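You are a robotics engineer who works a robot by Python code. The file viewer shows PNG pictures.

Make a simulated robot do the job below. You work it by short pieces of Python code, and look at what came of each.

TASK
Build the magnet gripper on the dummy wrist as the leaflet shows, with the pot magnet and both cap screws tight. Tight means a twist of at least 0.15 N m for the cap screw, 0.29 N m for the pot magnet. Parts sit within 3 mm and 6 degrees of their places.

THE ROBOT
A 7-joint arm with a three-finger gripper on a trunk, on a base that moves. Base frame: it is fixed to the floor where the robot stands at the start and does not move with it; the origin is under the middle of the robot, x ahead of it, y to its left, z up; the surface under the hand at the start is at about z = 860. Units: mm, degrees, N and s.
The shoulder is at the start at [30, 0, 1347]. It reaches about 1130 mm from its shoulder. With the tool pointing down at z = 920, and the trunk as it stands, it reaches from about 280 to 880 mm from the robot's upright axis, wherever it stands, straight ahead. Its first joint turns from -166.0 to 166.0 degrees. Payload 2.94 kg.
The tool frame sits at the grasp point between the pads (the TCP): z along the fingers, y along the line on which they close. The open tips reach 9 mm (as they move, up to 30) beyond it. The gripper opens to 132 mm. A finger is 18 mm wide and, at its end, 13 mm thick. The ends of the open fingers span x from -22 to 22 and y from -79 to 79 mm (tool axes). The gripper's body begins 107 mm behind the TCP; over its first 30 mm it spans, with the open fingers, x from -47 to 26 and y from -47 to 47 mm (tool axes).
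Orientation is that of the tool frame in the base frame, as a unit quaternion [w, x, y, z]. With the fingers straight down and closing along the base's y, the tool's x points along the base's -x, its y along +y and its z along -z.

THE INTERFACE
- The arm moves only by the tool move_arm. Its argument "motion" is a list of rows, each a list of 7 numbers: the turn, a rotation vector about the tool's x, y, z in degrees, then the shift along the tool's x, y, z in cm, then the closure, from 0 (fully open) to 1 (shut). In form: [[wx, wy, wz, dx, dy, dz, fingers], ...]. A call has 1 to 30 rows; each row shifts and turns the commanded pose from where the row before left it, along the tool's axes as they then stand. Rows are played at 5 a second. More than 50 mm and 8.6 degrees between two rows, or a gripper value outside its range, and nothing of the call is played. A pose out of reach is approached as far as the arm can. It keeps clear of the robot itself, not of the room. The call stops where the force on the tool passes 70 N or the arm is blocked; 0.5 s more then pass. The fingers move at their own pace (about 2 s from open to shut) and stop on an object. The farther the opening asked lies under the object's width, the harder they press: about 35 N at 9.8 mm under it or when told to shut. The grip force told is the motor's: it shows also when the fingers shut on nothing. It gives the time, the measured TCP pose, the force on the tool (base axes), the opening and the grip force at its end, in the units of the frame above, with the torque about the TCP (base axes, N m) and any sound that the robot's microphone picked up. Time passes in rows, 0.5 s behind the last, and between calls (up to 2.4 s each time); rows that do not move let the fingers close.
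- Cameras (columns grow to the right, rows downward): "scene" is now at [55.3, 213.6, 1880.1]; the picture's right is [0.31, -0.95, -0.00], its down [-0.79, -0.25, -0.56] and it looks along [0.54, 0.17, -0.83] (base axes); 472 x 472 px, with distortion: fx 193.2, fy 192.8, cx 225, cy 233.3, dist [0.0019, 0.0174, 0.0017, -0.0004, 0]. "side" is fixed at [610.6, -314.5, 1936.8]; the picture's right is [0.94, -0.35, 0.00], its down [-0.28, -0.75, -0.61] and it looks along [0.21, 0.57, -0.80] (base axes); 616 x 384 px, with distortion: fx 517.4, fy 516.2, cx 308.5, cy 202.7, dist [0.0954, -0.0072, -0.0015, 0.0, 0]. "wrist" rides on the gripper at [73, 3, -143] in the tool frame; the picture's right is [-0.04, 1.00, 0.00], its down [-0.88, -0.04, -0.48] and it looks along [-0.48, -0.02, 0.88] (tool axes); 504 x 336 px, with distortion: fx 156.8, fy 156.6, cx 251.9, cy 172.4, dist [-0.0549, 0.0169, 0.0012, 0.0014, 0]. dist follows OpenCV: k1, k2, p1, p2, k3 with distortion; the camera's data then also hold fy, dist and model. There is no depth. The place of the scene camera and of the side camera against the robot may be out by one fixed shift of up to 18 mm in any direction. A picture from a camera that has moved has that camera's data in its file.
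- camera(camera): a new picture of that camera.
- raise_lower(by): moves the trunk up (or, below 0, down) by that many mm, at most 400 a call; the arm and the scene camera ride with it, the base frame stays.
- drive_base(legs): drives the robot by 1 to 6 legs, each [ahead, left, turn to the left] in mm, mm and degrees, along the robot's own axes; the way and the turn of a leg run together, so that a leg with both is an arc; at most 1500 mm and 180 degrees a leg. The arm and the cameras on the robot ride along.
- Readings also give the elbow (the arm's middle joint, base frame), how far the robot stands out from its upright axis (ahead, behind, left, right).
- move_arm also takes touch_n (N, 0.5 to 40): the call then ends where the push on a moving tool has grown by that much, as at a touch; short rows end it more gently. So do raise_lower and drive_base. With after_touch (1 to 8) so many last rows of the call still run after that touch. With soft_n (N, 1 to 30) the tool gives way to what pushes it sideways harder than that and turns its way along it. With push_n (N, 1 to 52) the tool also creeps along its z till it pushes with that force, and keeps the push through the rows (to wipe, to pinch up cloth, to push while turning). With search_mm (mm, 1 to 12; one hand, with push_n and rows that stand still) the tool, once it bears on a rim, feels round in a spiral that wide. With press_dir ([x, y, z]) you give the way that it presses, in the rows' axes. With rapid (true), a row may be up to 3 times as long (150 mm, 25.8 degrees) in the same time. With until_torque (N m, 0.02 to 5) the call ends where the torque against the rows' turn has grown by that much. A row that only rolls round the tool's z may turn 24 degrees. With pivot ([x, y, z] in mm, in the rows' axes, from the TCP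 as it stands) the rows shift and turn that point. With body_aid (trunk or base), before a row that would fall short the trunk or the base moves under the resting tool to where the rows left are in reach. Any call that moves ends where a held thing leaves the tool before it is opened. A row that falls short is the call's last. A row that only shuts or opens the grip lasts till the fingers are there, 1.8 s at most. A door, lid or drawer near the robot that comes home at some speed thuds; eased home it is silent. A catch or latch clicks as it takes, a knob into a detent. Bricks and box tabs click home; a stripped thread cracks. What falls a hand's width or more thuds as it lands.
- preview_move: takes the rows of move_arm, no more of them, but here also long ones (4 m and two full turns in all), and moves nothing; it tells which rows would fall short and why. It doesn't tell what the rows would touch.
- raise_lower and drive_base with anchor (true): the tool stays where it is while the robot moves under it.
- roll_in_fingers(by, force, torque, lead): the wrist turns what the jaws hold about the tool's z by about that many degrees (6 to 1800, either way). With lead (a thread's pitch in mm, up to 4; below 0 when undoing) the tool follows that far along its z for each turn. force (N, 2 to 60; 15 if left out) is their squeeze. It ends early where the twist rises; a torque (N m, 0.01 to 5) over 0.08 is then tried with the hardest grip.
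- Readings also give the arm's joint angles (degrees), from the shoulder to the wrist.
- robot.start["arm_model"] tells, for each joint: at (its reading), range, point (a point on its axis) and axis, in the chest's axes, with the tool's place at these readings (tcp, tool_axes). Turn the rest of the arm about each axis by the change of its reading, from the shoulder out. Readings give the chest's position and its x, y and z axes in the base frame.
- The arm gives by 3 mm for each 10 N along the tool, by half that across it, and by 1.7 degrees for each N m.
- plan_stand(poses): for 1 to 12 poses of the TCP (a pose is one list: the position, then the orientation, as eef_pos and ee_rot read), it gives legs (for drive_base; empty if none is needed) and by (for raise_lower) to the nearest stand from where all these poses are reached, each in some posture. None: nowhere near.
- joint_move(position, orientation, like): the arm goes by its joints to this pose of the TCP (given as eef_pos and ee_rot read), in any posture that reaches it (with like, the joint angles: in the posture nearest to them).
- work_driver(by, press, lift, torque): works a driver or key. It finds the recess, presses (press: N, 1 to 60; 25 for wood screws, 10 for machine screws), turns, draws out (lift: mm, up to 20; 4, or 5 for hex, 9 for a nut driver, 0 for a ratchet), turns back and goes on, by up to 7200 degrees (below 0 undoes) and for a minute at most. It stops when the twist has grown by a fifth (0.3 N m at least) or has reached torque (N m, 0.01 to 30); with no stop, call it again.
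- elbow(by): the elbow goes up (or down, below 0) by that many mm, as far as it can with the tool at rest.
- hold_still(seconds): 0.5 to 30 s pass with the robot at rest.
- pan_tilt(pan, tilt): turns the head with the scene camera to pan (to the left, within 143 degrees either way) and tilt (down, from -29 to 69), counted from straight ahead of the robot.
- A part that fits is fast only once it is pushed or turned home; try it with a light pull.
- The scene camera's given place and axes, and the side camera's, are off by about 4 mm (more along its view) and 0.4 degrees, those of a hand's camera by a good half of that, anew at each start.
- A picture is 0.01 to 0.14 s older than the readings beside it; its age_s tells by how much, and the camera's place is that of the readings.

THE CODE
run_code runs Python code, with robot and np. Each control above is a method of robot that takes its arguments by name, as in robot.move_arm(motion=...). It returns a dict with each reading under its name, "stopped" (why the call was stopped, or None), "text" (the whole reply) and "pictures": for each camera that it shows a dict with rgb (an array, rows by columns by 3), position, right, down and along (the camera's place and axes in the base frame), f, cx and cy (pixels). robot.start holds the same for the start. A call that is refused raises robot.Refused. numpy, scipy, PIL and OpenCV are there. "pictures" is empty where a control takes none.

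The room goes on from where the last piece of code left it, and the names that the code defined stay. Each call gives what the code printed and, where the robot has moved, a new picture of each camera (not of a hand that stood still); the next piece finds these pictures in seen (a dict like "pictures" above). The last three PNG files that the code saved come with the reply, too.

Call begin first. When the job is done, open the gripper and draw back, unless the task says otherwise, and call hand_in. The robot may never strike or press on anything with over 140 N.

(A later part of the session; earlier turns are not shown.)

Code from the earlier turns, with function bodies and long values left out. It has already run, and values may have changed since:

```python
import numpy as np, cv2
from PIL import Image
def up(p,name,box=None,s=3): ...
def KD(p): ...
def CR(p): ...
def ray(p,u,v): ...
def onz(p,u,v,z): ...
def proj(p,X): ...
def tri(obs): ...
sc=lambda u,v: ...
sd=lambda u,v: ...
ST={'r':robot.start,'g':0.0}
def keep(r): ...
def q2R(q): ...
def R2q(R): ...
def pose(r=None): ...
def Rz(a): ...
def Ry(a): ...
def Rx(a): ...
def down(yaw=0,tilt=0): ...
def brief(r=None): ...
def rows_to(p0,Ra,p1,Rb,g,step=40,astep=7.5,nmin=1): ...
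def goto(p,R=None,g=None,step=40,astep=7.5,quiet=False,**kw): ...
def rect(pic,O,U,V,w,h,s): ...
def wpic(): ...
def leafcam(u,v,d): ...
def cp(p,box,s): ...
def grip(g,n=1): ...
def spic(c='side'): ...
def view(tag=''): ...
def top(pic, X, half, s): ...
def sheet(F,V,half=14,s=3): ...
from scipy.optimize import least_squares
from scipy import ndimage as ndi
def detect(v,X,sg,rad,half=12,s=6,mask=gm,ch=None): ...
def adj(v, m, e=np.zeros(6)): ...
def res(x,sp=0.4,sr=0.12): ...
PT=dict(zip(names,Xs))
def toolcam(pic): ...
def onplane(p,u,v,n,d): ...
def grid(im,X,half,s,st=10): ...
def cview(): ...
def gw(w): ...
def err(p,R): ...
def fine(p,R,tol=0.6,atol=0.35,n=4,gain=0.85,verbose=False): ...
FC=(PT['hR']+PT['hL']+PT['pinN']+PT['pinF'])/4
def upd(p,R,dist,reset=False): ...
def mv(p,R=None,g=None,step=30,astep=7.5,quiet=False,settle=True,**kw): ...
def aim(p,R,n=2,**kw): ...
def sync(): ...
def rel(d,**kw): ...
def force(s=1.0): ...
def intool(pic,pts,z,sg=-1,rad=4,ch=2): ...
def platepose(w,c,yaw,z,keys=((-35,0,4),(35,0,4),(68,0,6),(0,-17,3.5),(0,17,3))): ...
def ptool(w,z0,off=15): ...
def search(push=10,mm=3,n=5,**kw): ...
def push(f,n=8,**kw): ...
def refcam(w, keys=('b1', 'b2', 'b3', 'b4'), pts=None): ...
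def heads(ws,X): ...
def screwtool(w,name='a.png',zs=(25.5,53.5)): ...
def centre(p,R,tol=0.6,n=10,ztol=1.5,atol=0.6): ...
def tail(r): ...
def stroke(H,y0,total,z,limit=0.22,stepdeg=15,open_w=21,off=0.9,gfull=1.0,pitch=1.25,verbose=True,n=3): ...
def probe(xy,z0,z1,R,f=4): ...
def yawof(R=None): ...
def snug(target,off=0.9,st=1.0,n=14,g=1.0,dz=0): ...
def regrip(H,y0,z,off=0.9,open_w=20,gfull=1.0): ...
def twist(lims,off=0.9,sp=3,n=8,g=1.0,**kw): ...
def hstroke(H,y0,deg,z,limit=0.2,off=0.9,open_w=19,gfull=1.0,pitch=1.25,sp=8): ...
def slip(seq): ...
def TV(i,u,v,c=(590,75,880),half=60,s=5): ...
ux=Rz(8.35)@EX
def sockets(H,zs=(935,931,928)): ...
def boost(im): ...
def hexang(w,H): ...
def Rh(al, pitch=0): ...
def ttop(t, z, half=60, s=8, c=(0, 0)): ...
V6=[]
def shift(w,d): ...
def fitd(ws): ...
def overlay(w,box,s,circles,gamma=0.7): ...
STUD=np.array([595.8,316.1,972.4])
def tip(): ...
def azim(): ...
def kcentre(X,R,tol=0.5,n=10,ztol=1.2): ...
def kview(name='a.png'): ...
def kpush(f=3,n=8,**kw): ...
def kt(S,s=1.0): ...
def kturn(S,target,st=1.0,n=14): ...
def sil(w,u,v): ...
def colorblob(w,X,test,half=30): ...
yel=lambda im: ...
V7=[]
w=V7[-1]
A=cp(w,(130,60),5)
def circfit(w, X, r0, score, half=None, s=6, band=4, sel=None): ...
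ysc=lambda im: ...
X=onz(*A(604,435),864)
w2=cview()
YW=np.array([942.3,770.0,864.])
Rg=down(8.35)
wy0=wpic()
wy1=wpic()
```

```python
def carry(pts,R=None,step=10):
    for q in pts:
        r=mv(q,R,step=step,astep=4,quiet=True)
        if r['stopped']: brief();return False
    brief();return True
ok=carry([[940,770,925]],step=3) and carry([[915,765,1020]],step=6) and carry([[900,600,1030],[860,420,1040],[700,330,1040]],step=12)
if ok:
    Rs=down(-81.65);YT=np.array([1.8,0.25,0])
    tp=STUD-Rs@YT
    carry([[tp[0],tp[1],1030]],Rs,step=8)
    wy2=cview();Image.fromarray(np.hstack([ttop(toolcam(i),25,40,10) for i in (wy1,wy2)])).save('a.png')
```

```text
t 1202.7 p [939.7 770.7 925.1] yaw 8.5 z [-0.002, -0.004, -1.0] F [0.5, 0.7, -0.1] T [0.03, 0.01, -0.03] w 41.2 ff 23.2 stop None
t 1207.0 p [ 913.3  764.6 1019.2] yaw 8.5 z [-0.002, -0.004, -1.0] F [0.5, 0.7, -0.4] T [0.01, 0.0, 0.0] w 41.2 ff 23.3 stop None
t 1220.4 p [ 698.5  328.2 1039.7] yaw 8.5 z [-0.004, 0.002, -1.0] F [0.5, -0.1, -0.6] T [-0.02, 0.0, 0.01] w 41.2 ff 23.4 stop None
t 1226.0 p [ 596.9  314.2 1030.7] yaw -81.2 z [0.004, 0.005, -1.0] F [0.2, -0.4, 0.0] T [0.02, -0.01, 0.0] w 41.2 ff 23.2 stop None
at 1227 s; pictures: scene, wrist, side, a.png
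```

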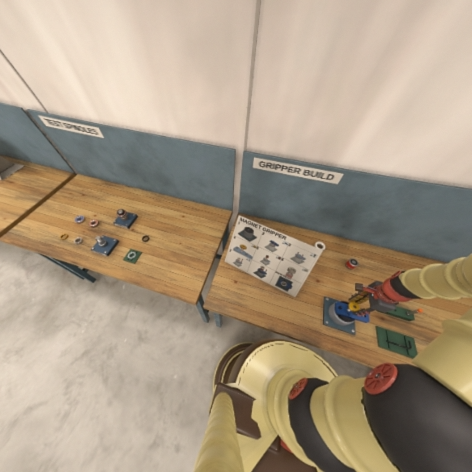

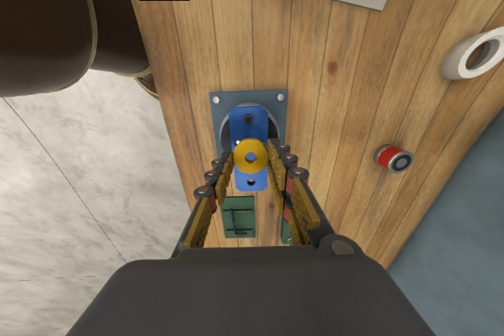

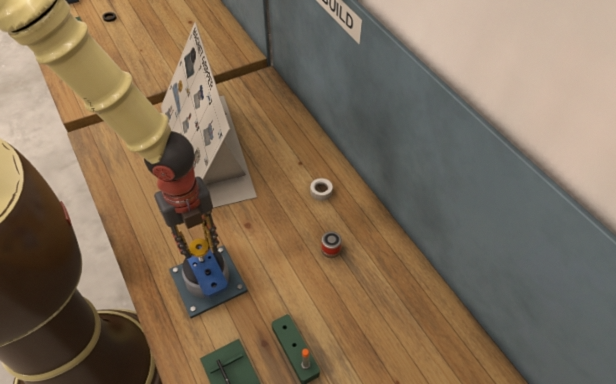

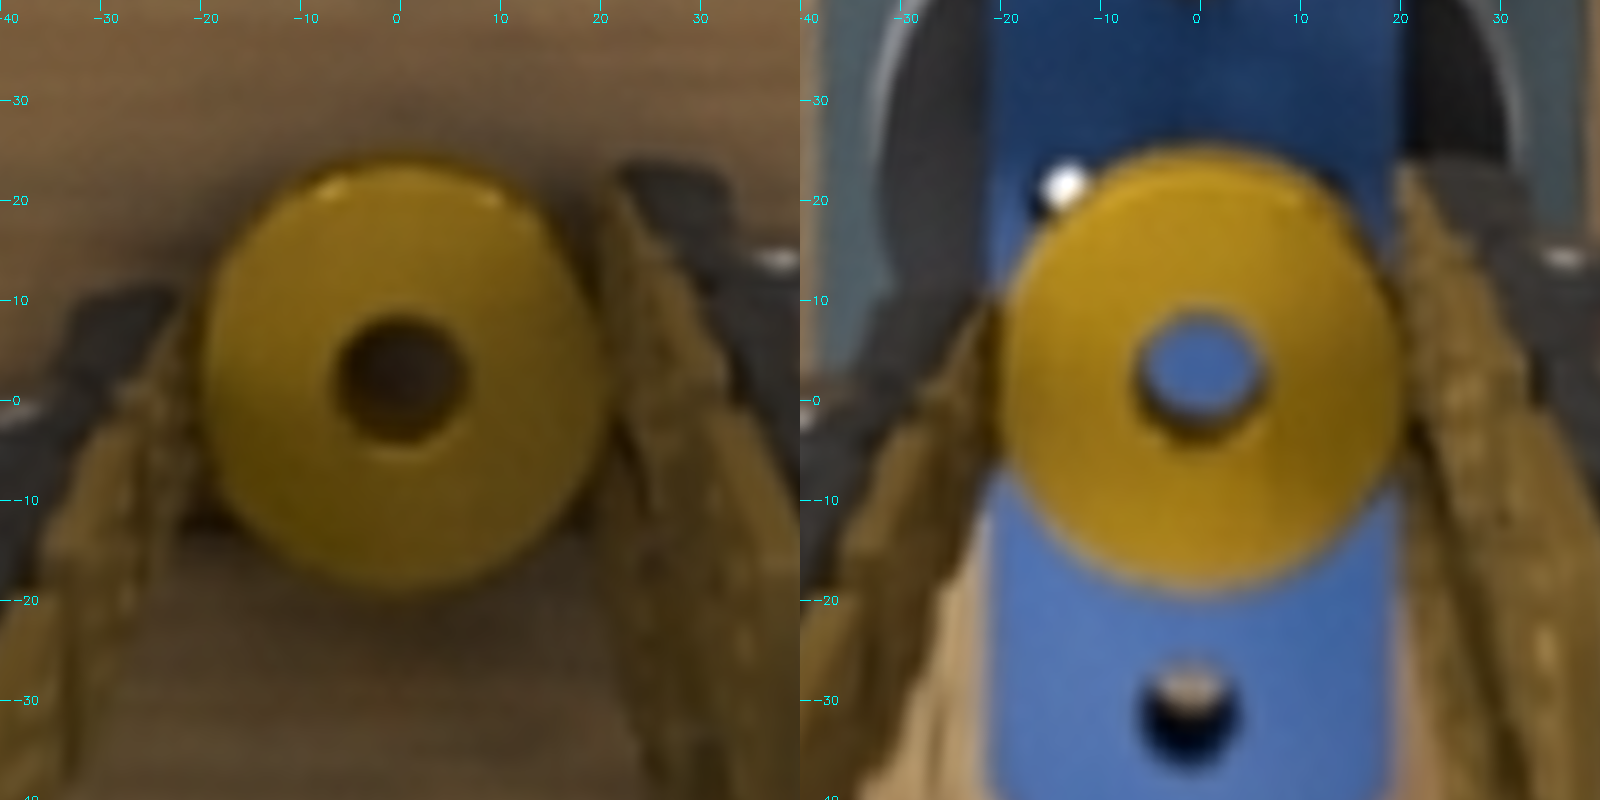

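```python
mv([tp[0],tp[1],1012],Rs,step=4)
centre([tp[0],tp[1],1008],Rs,tol=0.7,n=6)
r=search(4,3)
print(force(),pose()[0]-tp)
wy3=cview();Image.fromarray(ttop(toolcam(wy3),25,50,9)).save('a.png')
```

```text
t 1228.0 p [ 595.1  313.2 1010.8] yaw -81.6 z [0.003, -0.003, -1.0] F [-0.1, -0.7, 0.7] T [0.01, -0.05, 0.04] w 41.2 ff 23.1 stop None
centre 6 tries, err [-0.69 -1.02 -1.1 ] [-0.22 -0.26 -0.  ]
, tilt: [17.8, 55.5]
t 1255.2 p [594.1 314.1 983.7] yaw -80.3 z [0.0, -0.003, -1.0] F [-0.6, -4.7, 2.7] T [-0.06, -0.01, 0.03] w 41.0 ff 21.7 stop None
(array([ 0. , -4. ,  1.5]), array([-0.08,  0.  ,  0.01])) [-1.71 -0.08 11.3 ]
at 1257 s; pictures: scene, wrist, side, a.png
```

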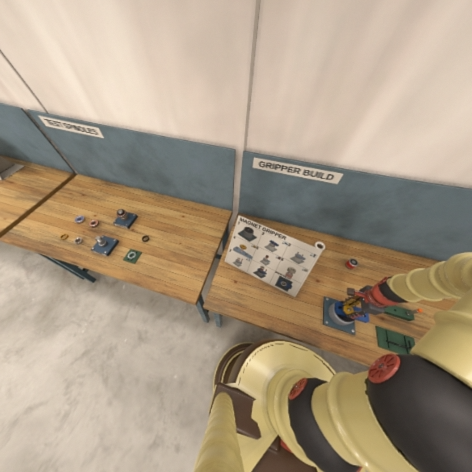

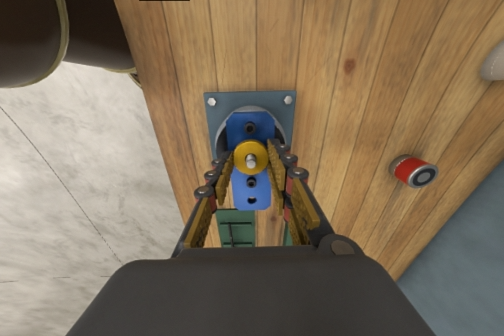

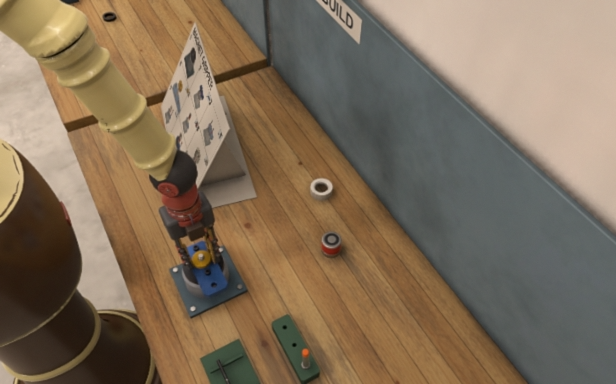

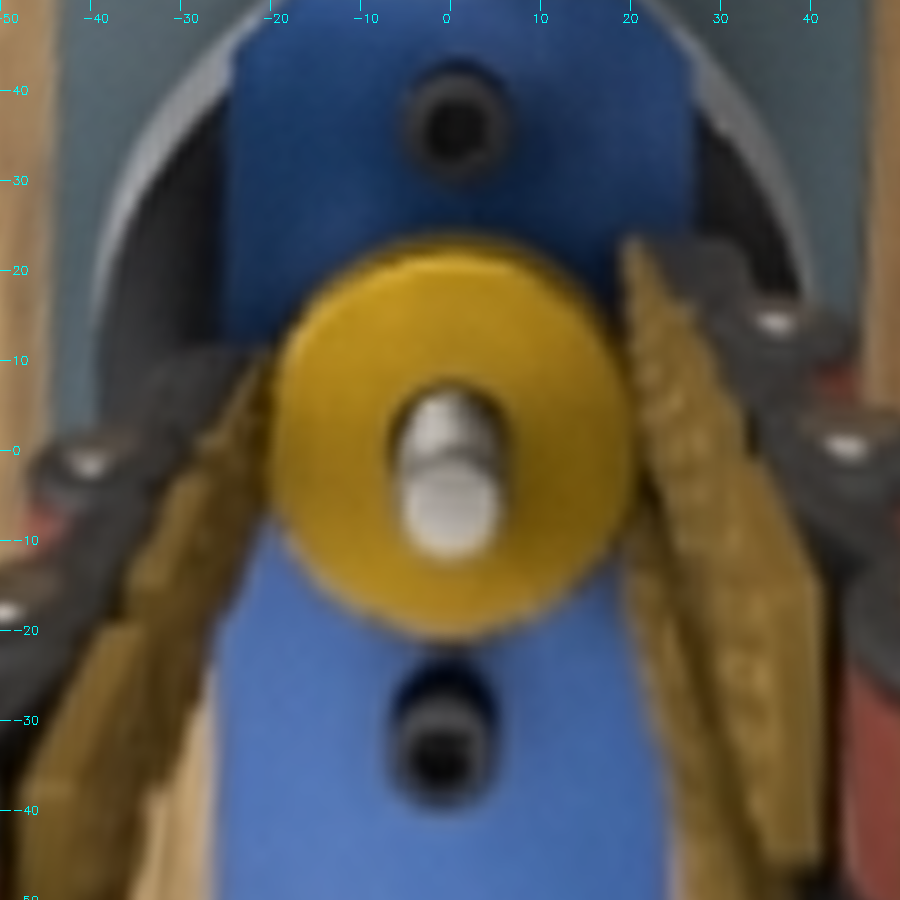

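```python
grip(gw(56));brief();sync()
rel([0,0,12],step=3,quiet=True);mv([605,250,1030],step=12,g=gw(80))
w,n=refcam(cview());print(n,circfit(w,FC+[0,0,14+7.5],21,ysc))
V8=[]
for q,y in [([880,300,1000],8.35),([930,310,975],8.35),([895,260,975],-81.65),([895,370,975],98.35),([940,480,950],8.35),([930,440,960],-81.65)]:
    r=mv(q,down(y),g=gw(90),step=20,quiet=True);V8.append(cview())
    if r['stopped']: brief();break
MG=np.array([897,297,903.]);RG=np.array([943,478,878.])
Image.fromarray(np.vstack([np.hstack([grid(top(v,MG,45,5),MG,45,5) for v in V8[:4]]),np.hstack([grid(top(v,RG,45,5),RG,45,5) for v in (V7[2],V7[3],V8[4],V8[5])])])).save('a.png')
```

```text
t 1258.5 p [593.9 314.5 983.8] yaw -80.3 z [0.002, -0.004, -1.0] F [1.1, 0.6, 0.2] T [0.0, 0.02, 0.02] w 55.6 ff 0.1 stop None
t 1262.2 p [ 604.3  252.7 1030.5] yaw -80.3 z [0.0, -0.003, -1.0] F [-0.2, 0.2, 0.8] T [-0.03, 0.0, 0.02] w 79.6 ff 0.2 stop None
4 (array([596.03, 316.19, 958.5 ]), np.float64(44.77), np.float64(0.05))
at 1285 s; pictures: scene, wrist, side, a.png
```

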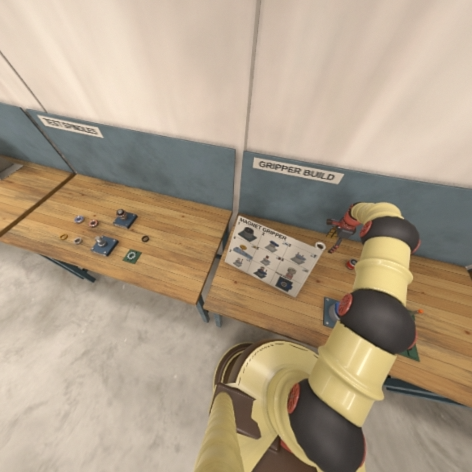

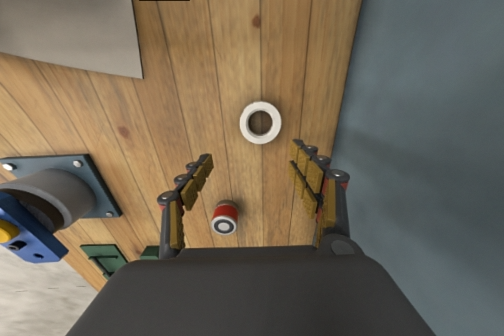

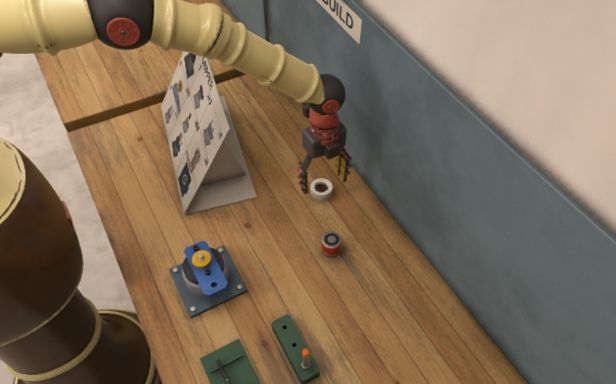

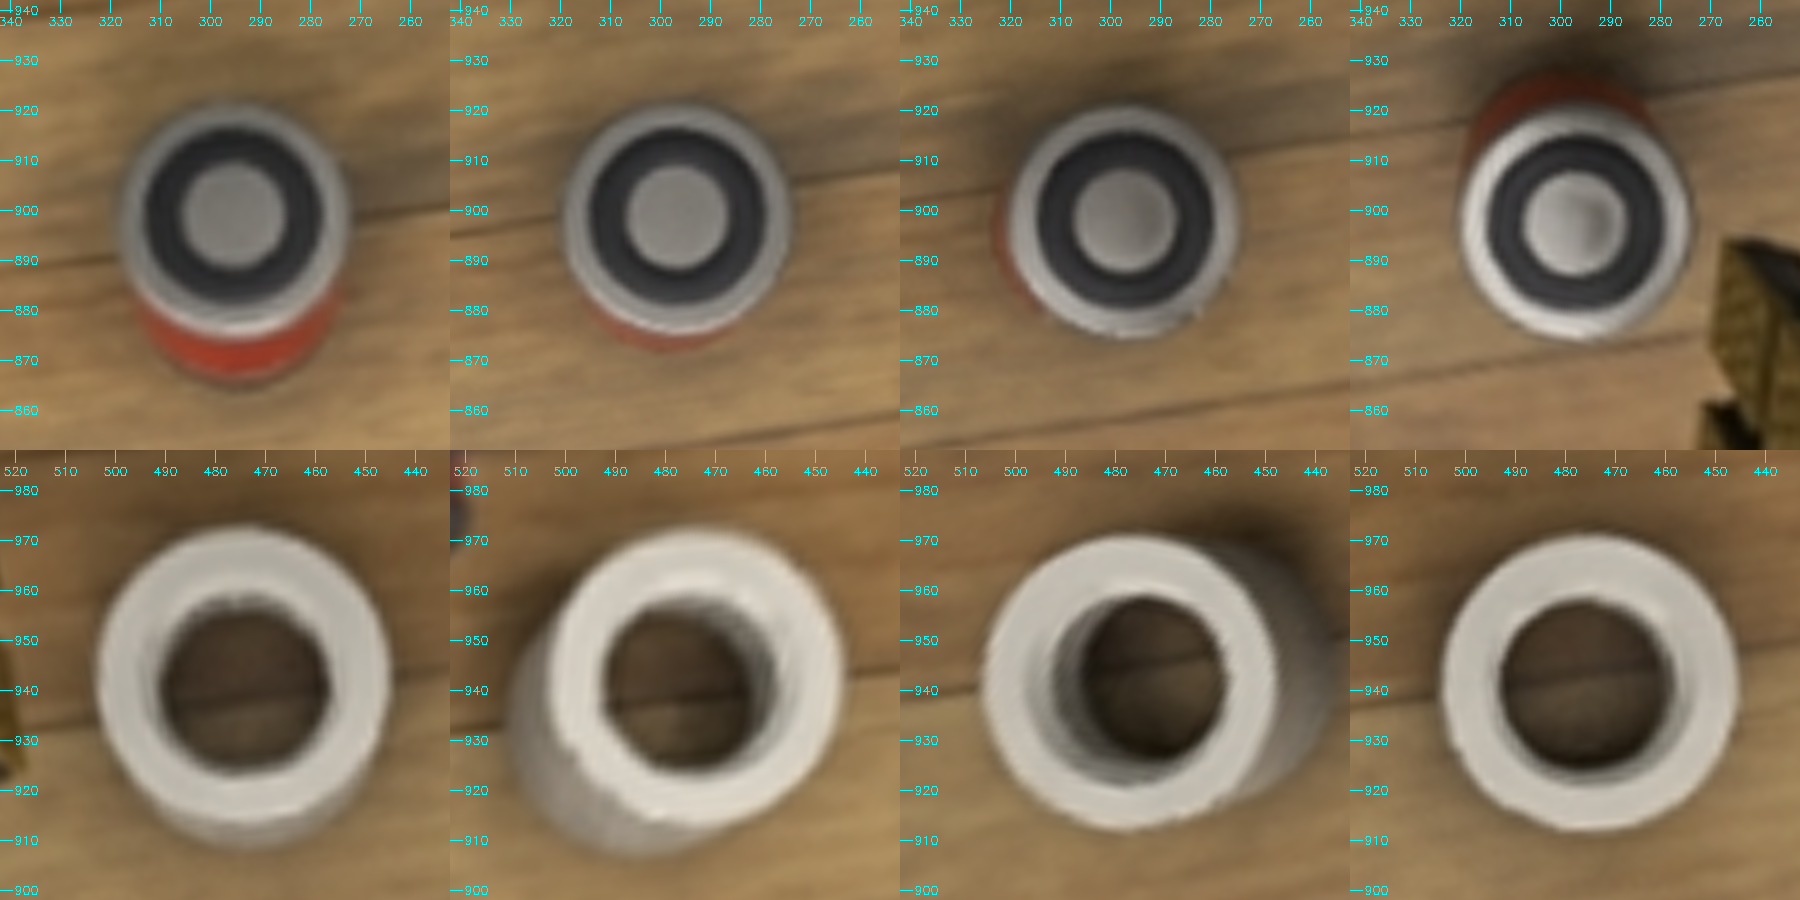

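```python
gray=lambda im:im.mean(2)
o=[]
for v in V8[:4]+[V7[1]]:
    c,d,e=circfit(v,np.array([898,296.5,903.]),10.2,gray,band=3);print(c,d,e);o.append((v,*proj(v,c)[0]))
MG,e=tri(o);print('magnet',MG,e)
o=[]
white=lambda im:np.minimum(im[...,2],175)
for v in (V7[2],V7[3],V8[4],V8[5]):
    c,d,e=circfit(v,np.array([942.5,475,879.]),29,white,band=4);print(c,d,e);o.append((v,*proj(v,c)[0]))
RG,e=tri(o);print('ring',RG,e)
print(circfit(V8[5],RG,29,white))
up(V6[3],'a.png',(170,140,240,245),9)
```

```text
[899.   295.37 903.  ] 20.54 0.06
[898.71 296.66 903.  ] 20.3 0.05
[897.95 297.03 903.  ] 20.4 0.05
[897.34 296.99 903.  ] 20.4 0.06
[898.82 295.08 903.  ] 20.49 0.05
magnet [898.18 296.29 904.49] [0.99, 0.49, 1.02, 0.87, 1.25]
[942.41 474.47 879.  ] 58.42 0.11
[942.07 474.45 879.  ] 58.51 0.19
[941.68 476.47 879.  ] 58.2 0.1
[941.27 475.27 879.  ] 58.71 0.1
ring [941.59 475.11 880.52] [0.76, 0.14, 0.37, 0.61]
(array([941.15, 475.56, 880.52]), np.float64(58.32), np.float64(0.1))
at 1285 s; pictures: a.png
```

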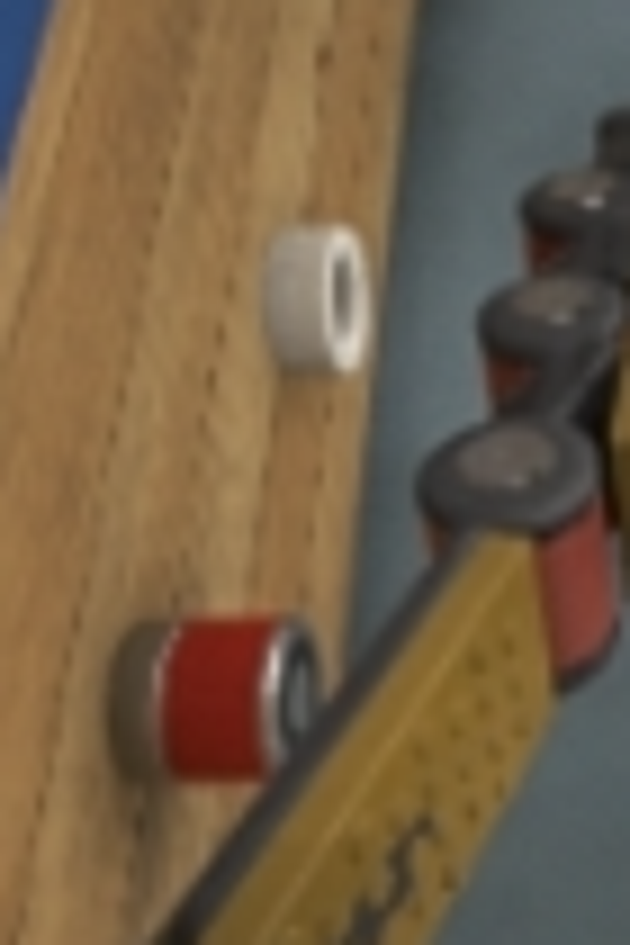

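```python
MG=np.array([898.1,296.4,904.5]);Rg=down(8.35)
mv([890,400,1000],down(-40),g=gw(66),quiet=True);mv([MG[0],MG[1],990],Rg,quiet=True,step=20)
mv([MG[0],MG[1],945],Rg,step=10,quiet=True)
r=mv([MG[0],MG[1],900],Rg,step=5,touch_n=5)
centre([MG[0],MG[1],897.5],Rg,tol=1.0,n=4,ztol=1.0)
grip(gw(52));grip(gw(32),2);brief();print(force());sync()
zg=pose()[0][2]
def magtool(w,z): return circfit(toolcam(w),np.array([0,0,z]),10.2,gray,band=3)
wm0=wpic();print(magtool(wm0,zg-904.5))
r=rel([0,0,8],step=1.5);wm1=wpic();print(force(),magtool(wm1,zg-904.5))
Image.fromarray(np.hstack([ttop(toolcam(i),zg-904.5,40,10) for i in (wm0,wm1)])).save('a.png')
```

```text
t 1293.5 p [897.8 295.5 900.6] yaw 8.1 z [0.002, 0.0, -1.0] F [-0.3, 0.8, 0.0] T [0.04, 0.01, 0.0] w 65.4 ff 0.0 stop None
centre 4 tries, err [ 0.   0.  -0.8] [-0.11 -0.01  0.09]
t 1300.6 p [896.5 296.3 897.6] yaw 8.3 z [0.0, -0.006, -1.0] F [0.3, 1.4, 0.3] T [-0.03, 0.0, -0.03] w 46.8 ff 35.0 stop None
(array([-0.1,  0.7, -0.3]), array([ 0.  , -0.08,  0.02]))
(array([-0.85,  0.03, -6.9 ]), np.float64(20.27), np.float64(0.05))
t 1303.3 p [898.1 296.6 904.4] yaw 8.3 z [0.002, -0.006, -1.0] F [-0.5, 0.7, -5.1] T [-0.02, 0.05, 0.01] w 46.8 ff 35.7 stop None
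(array([-0.5,  0.2, -5.4]), array([ 0.  ,  0.  , -0.02])) (array([-0.83,  0.02, -6.9 ]), np.float64(20.27), np.float64(0.05))
at 1305 s; pictures: scene, wrist, side, a.png
```

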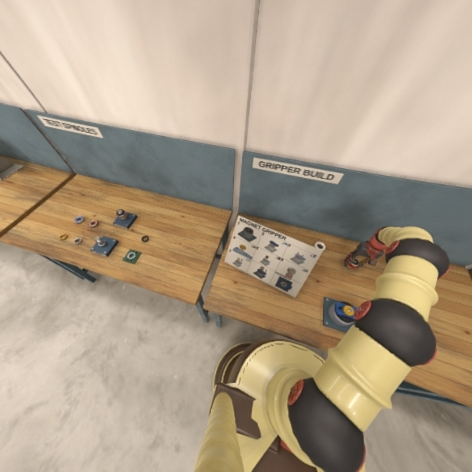

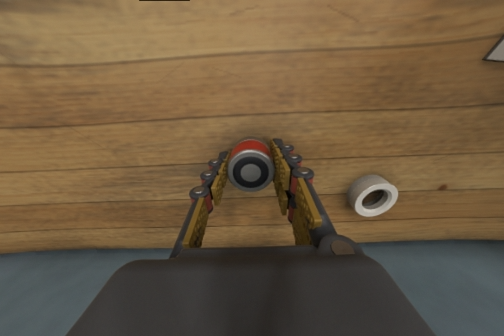

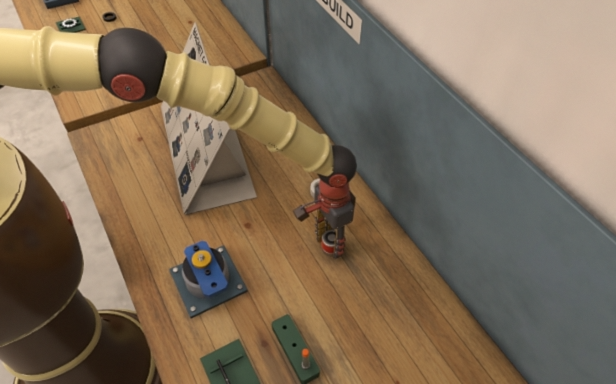

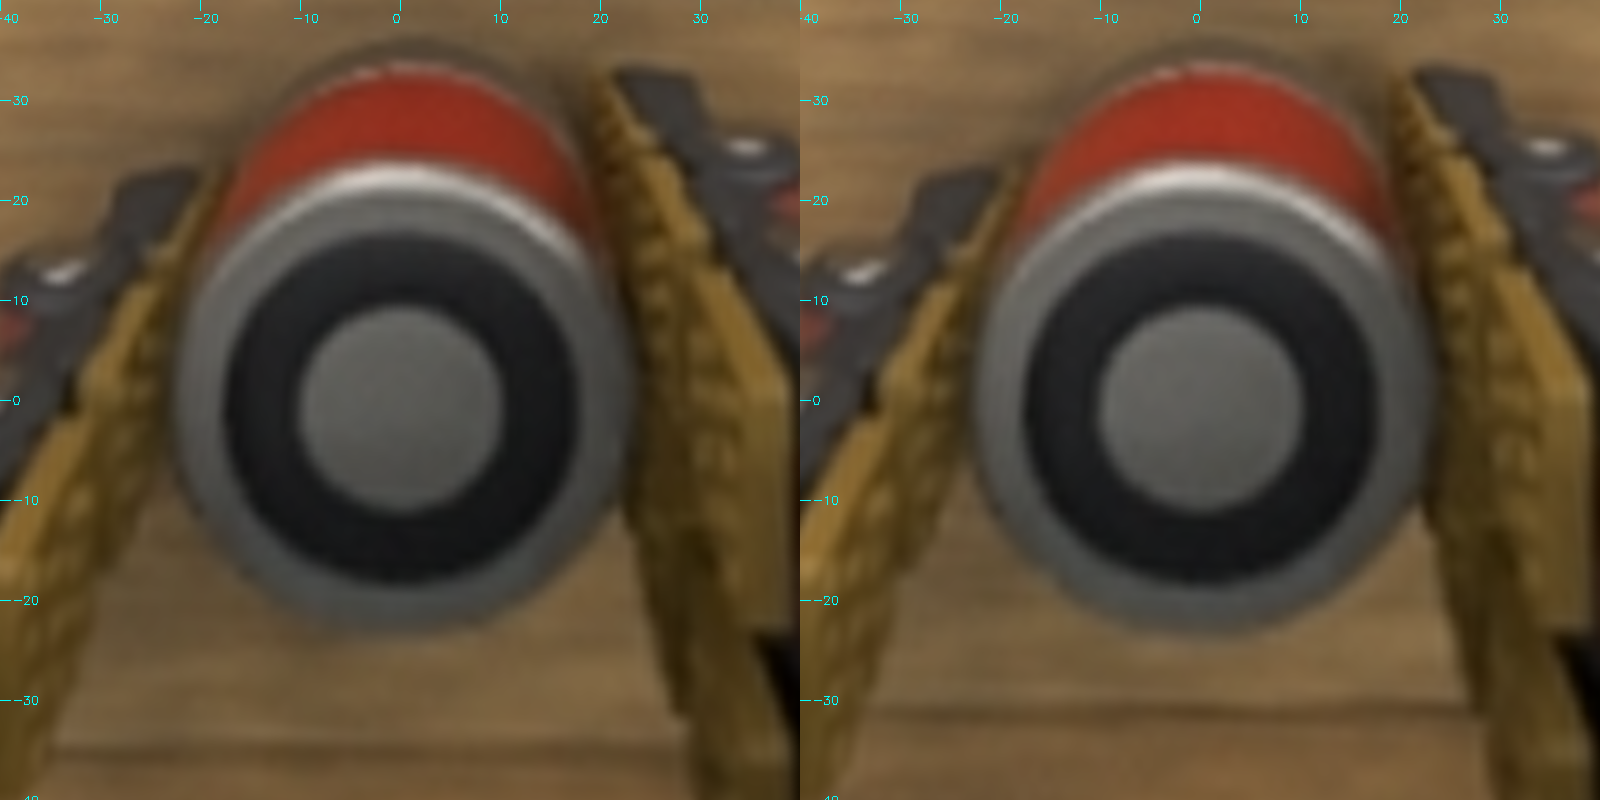

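```python
MT=np.array([-0.85,0.03,0]);Rs=down(90)
tp=STUD-Rs@MT
ok=carry([[895,296,940]],step=4) and carry([[860,300,1060]],step=7) and carry([[tp[0],tp[1],1060]],Rs,step=9)
wm2=wpic();print(magtool(wm2,zg-904.5))
if ok:
    mv([tp[0],tp[1],1022],Rs,step=4)
    centre([tp[0],tp[1],1017],Rs,tol=0.7,n=6,atol=0.4)
    r=mv([tp[0],tp[1],1003],Rs,step=1,touch_n=4);print(force(),pose()[0]-tp,ST['r']['joint angles'])
up(spic(),'b.png',(150,170,290,330),6)
```

```text
t 1307.4 p [896.7 295.9 940. ] yaw 8.3 z [0.0, -0.004, -1.0] F [0.6, 0.3, -4.3] T [0.02, -0.04, 0.02] w 46.8 ff 34.8 stop None
t 1312.0 p [ 861.1  300.2 1059.9] yaw 8.3 z [0.0, -0.004, -1.0] F [-0.3, 1.6, -4.5] T [0.01, 0.0, 0.0] w 46.8 ff 35.1 stop None
t 1319.0 p [ 595.8  315.3 1061.5] yaw 90.0 z [-0.003, 0.006, -1.0] F [0.2, 1.0, -4.7] T [0.02, 0.0, -0.01] w 46.8 ff 34.9 stop None
(array([-0.83, -0.  , -6.9 ]), np.float64(20.24), np.float64(0.05))
t 1321.3 p [ 595.9  314.6 1023.1] yaw 90.0 z [-0.001, -0.001, -1.0] F [0.5, -0.1, -5.4] T [0.0, -0.01, -0.03] w 46.8 ff 34.3 stop None
centre 3 tries, err [-0.17 -0.05  1.4 ] [ 0.08 -0.08 -0.  ]
t 1327.6 p [ 595.4  315.9 1010.1] yaw 90.0 z [0.001, -0.001, -1.0] F [0.5, 1.8, -4.5] T [0.03, -0.12, -0.02] w 47.2 ff 34.9 stop stopped in row 10: the force on the tool changed by as much as was asked; the commanded pose now lies on the row's line, as far along as the tool got
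(array([ 0.6,  1.9, -4.3]), array([ 0.02, -0.07, -0.04])) [-0.43  0.65 37.7 ] [33.4, 15.0, 43.3, 99.3, 0.2, 22.1, -115.0]
at 1329 s; pictures: scene, wrist, side, b.png
```

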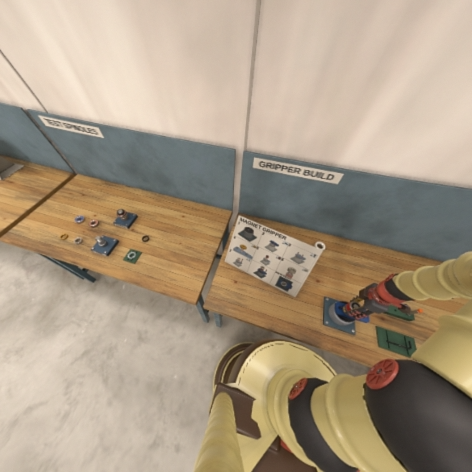

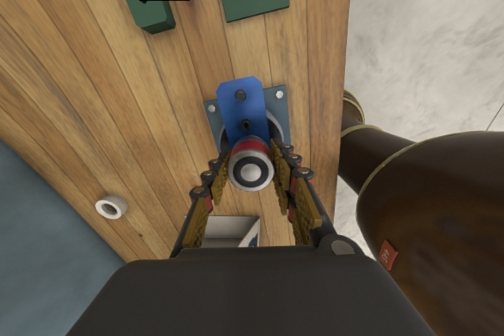

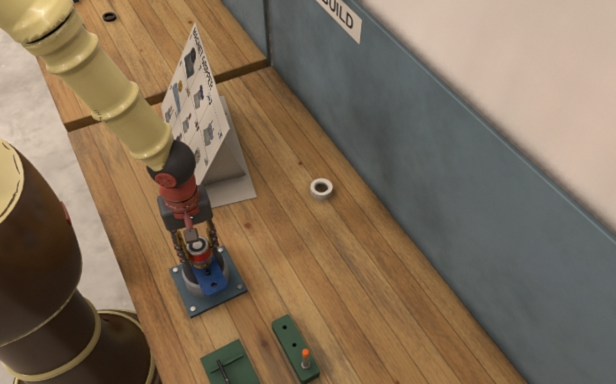

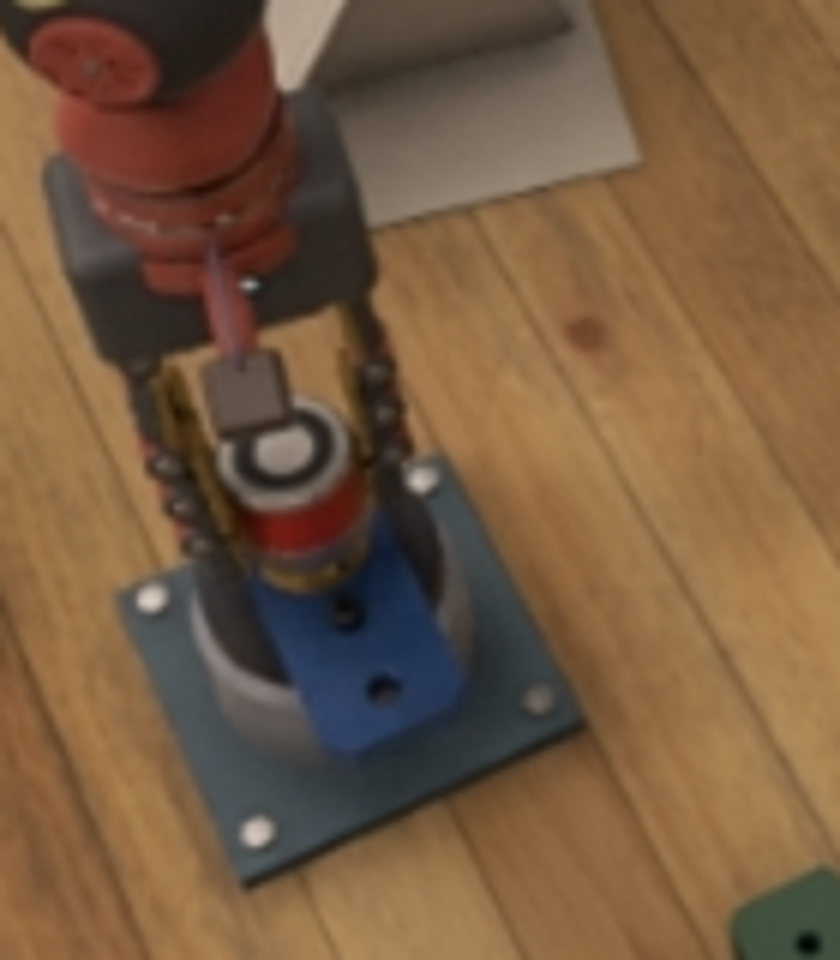

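```python
push(8,n=5);z0=pose()[0][2]
r=keep(robot.move_arm(motion=[[0,0,7.5,0,0,0,ST['g']]]*28,push_n=8,until_torque=0.2,pivot=[-0.85,0,0]));sync();brief();print(tail(r),r['joint angles'])
print(force(),magtool(wpic(),zg-904.5))
r=keep(robot.move_arm(motion=[[0,0,0,0,0,-0.1,ST['g']]]*5));brief();print(force())
```

```text
t 1329.8 p [ 595.5  315.9 1010.1] yaw 90.0 z [0.001, 0.001, -1.0] F [-2.3, 1.8, 2.8] T [0.01, -0.04, -0.01] w 47.5 ff 34.6 stop None
t 1335.8 p [ 595.   315.5 1008.4] yaw -120.0 z [-0.001, 0.002, -1.0] F [0.8, -4.6, 2.4] T [-0.11, 0.18, 0.03] w 47.5 ff 34.6 stop None
 [33.2, 15.4, 43.0, 99.3, 0.0, 22.2, 95.3]
(array([ 0.2, -3.6,  2.4]), array([-0.1 ,  0.16,  0.05])) (array([-0.56,  0.13, -6.9 ]), np.float64(20.17), np.float64(0.05))
t 1337.9 p [ 595.   315.5 1008.4] yaw -120.0 z [-0.001, 0.002, -1.0] F [2.4, -6.8, -9.2] T [-0.14, 0.09, 0.02] w 46.6 ff 35.2 stop None
(array([ 2.9, -6.5, -8.6]), array([-0.12,  0.13,  0.06]))
at 1339 s; pictures: scene, wrist, side
```

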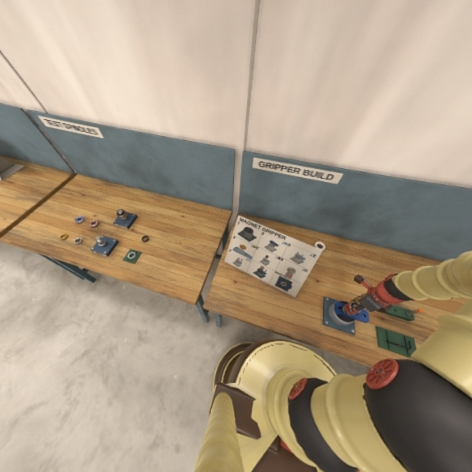

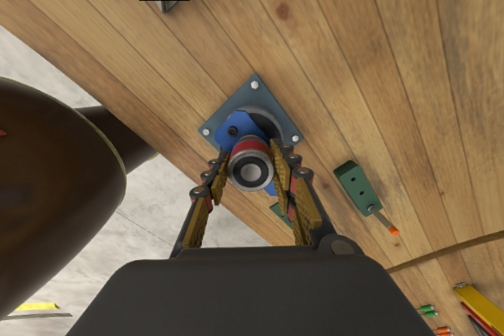

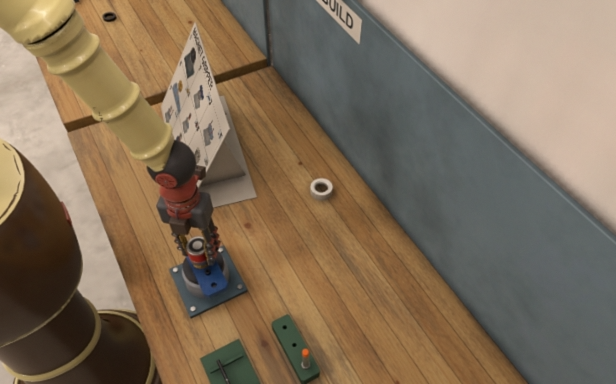

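```python
r=keep(robot.move_arm(motion=rows_to(np.zeros(3),pose()[1],np.array([0.3,-0.8,2.0]),pose()[1],ST['g'],step=1)));brief();print(force())
f=ST['r']['force']
if f[2]<-11:
    r=keep(robot.move_arm(motion=[[0,0,0,0,0,0.1,ST['g']]]*4));brief()
    grip(gw(56));sync();brief();print(force())
    w=cview();print(circfit(w,STUD*[1,1,0]+[0,0,1015.3],10.2,gray,band=3))
```

```text
t 1339.8 p [ 594.9  315.4 1008.5] yaw -120.1 z [0.001, 0.003, -1.0] F [6.3, -2.6, -18.8] T [-0.07, 0.0, 0.03] w 46.6 ff 35.1 stop None
(array([  6.6,  -2.9, -17.4]), array([-0.01,  0.05,  0.1 ]))
t 1341.7 p [ 594.9  315.4 1008.5] yaw -120.2 z [0.001, 0.003, -1.0] F [4.2, -2.5, -4.5] T [0.01, 0.1, 0.0] w 46.6 ff 35.5 stop None
t 1343.1 p [ 594.6  315.1 1008.4] yaw -120.3 z [-0.003, 0.005, -1.0] F [-0.8, -0.2, 0.3] T [-0.02, -0.02, 0.03] w 55.9 ff 0.1 stop None
(array([-0.4, -0.2,  0.6]), array([ 0.02, -0.02, -0.03]))
(array([ 595.94,  316.76, 1015.3 ]), np.float64(20.02), np.float64(0.05))
at 1345 s; pictures: scene, wrist, side
```

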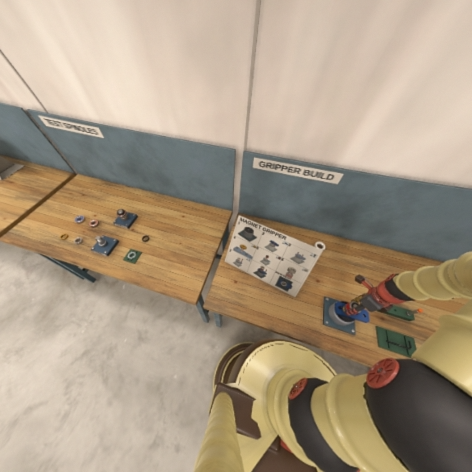

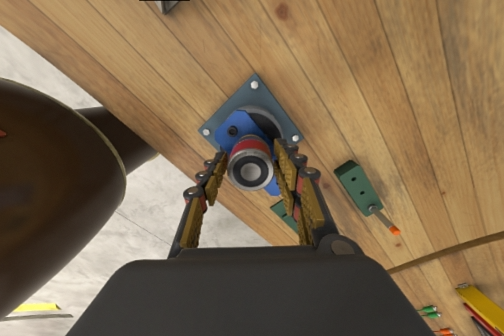

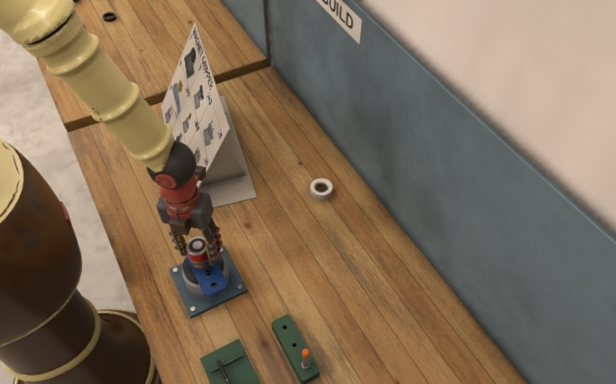

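```python
def backto(y):
    d=(y-yawof())%360
    n=int(np.ceil(d/20))
    r=keep(robot.move_arm(motion=[[0,0,-d/n,0,0,0,ST['g']]]*n));keep(robot.hold_still(seconds=0.5));sync()
def mstroke(z,deg=216,y0=92,limit=0.25,pitch=1.75,sp=8):
    if ST['g']>gw(56)+1e-6: grip(gw(56));sync()
    backto(y0);Rs=down(y0);tp=STUD
    for i in range(3):
        mv([tp[0],tp[1],z],Rs,quiet=True);e,a=err([tp[0],tp[1],z],Rs)
        if np.hypot(e[0],e[1])<1.0 and np.abs(a).max()<0.5: break
    grip(gw(34),2);ya=yawof();za=pose()[0][2];fa=ST['r']['force']
    r=keep(robot.move_arm(motion=[[0,0,sp,0,0,pitch*sp/3600,ST['g']]]*int(deg/sp),until_torque=limit));sync()
    d=(ya-yawof()+5)%360-5
    print('turned %.0f'%d,'z %.1f->%.1f'%(za,pose()[0][2]),fa,r['force'],r['torque'],r['grip_width'],r['stopped'],tail(r) if not r['stopped'] else '')
    return d,r['stopped']
mt=0
for i in range(5):
    d,s=mstroke(1009.0-mt/360*1.75);mt+=d
    if s: break
print(mt,magtool(wpic(),zg-904.5))
up(spic(),'b.png',(150,190,290,330),6)
```

```text
turned 216 z 1010.8->1007.9 [-3.5, 0.3, 4.0] [-5.4, 2.2, 1.5] [-0.1, 0.05, 0.07] 47.3 None 
turned 216 z 1007.7->1006.9 [-0.6, 0.3, 0.0] [-4.0, 1.4, -0.6] [-0.05, -0.06, 0.05] 46.8 None 
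turned 216 z 1006.7->1005.5 [0.5, 2.1, 0.3] [-1.1, 1.0, 0.5] [-0.04, -0.06, 0.03] 46.8 None 
turned 216 z 1007.1->1006.5 [-1.9, 0.0, -0.3] [-1.1, -0.9, 0.2] [0.07, 0.13, -0.05] 47.5 None 
turned 216 z 1006.0->1003.5 [-2.8, 0.6, 3.1] [-2.5, 2.2, -0.2] [-0.09, -0.15, 0.04] 47.3 None 
1079.9975444806673 (array([-1.01,  0.08, -6.9 ]), np.float64(20.01), np.float64(0.05))
at 1411 s; pictures: scene, wrist, side, b.png
```

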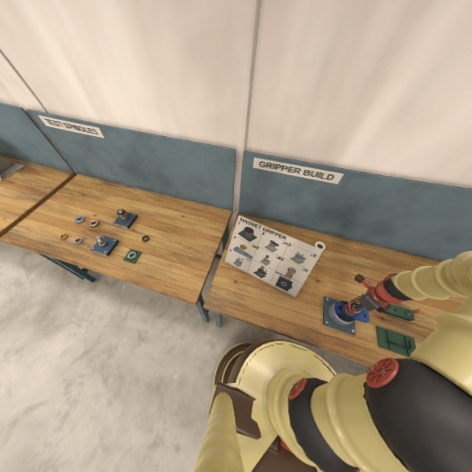

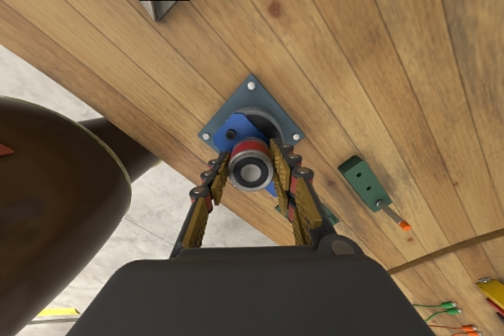

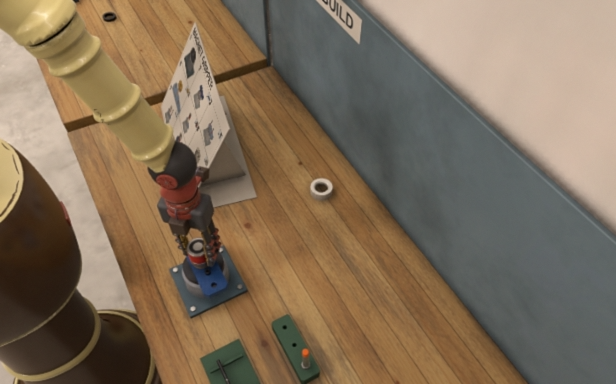

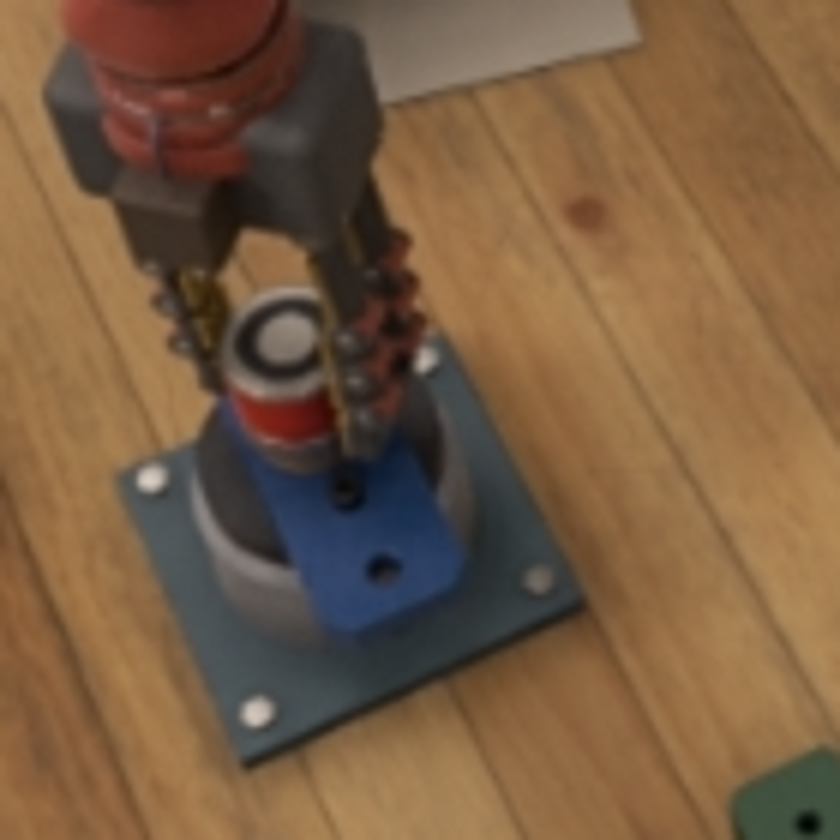

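```python
for i in range(7):
    d,s=mstroke(max(1001.5,1009.0-mt/360*1.75),deg=150,sp=5,y0=60);mt+=d
    if s: break
print(mt,magtool(wpic(),zg-904.5),pose()[0])
```

```text
turned 144 z 1003.8->1002.6 [-1.2, 0.9, 1.5] [-1.1, -0.3, -0.3] [0.01, -0.05, -0.21] 46.7 stopped in row 30: the torque grew by the amount asked; the commanded pose is now the measured one 
1224.4792672497629 (array([ 0.11,  0.12, -6.9 ]), np.float64(20.11), np.float64(0.05)) [ 595.1  316.5 1002.6]
at 1426 s; pictures: scene, wrist, side
```

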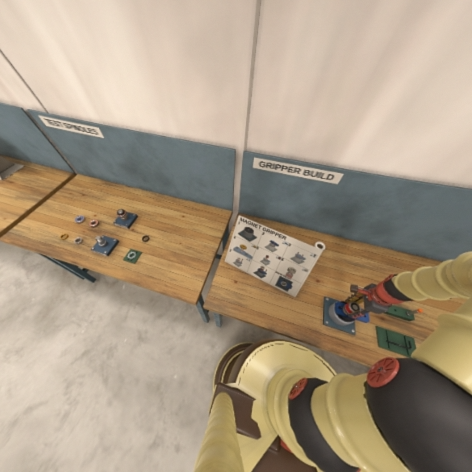

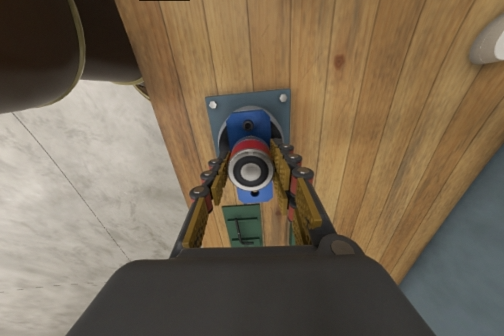

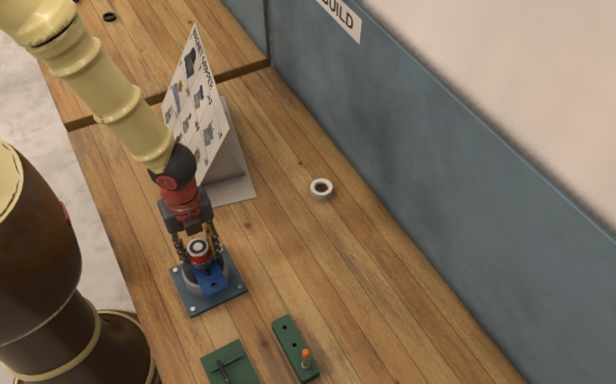

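```python
print(force())
for i in range(16):
    r=keep(robot.move_arm(motion=[[0,0,0.8,0,0,0,ST['g']]]));t0=r['torque'][2];f,t=force(1.0)
    print('yaw %.1f'%yawof(),pose()[0],f,'T',t0,t[2],ST['r']['grip_width'],r['stopped'],tail(r))
    if t[2]>0.48: break
sync()
```

```text
(array([-0.6,  0.9,  0.1]), array([ 0.01, -0.15, -0.18]))
yaw -84.2 [ 595.1  316.4 1002.6] [-0.3  1.6  2.1] T 0.23 0.12 46.7 None 
yaw -84.9 [ 595.1  316.4 1002.6] [-0.4  1.1  3.2] T 0.26 0.22 46.7 None 
yaw -85.7 [ 595.1  316.4 1002.6] [0.3 1.  1.7] T 0.26 0.12 46.7 None 
yaw -86.4 [ 595.1  316.4 1002.6] [0.4 2.  0.1] T 0.3 0.22 46.7 None 
yaw -87.2 [ 595.1  316.4 1002.6] [-0.8  1.1  2.9] T 0.3 0.17 46.7 None 
yaw -88.1 [ 595.1  316.4 1002.6] [ 0.1  1.4 -0.1] T 0.27 0.17 46.7 None 
yaw -88.9 [ 595.1  316.4 1002.6] [0.3 1.3 0.3] T 0.33 0.16 46.7 None 
yaw -89.7 [ 595.1  316.4 1002.6] [-0.8  1.4 -0.6] T 0.29 0.12 46.7 None 
yaw -90.5 [ 595.1  316.4 1002.6] [1.6 2.4 0.2] T 0.33 0.26 46.7 None 
yaw -91.2 [ 595.1  316.4 1002.6] [1.1 2.4 0.2] T 0.31 0.16 46.7 None 
yaw -92.1 [ 595.1  316.4 1002.6] [1.2 1.2 1.1] T 0.34 0.22 46.7 None 
yaw -92.9 [ 595.1  316.4 1002.6] [-3.6 -1.6  0.4] T 0.33 0.12 46.7 None 
yaw -93.4 [ 595.1  316.4 1002.6] [-1.5  1.2  3.1] T 0.34 0.15 46.7 None 
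yaw -94.6 [ 595.1  316.4 1002.5] [0.  1.  3.7] T 0.38 0.2 46.7 None 
yaw -95.1 [ 595.1  316.5 1002.5] [1.7 2.8 2.1] T 0.35 0.27 46.7 None 
yaw -96.1 [ 595.2  316.5 1002.5] [1.9 2.4 0. ] T 0.36 0.28 46.7 None
at 1450 s; pictures: scene, wrist, side
```

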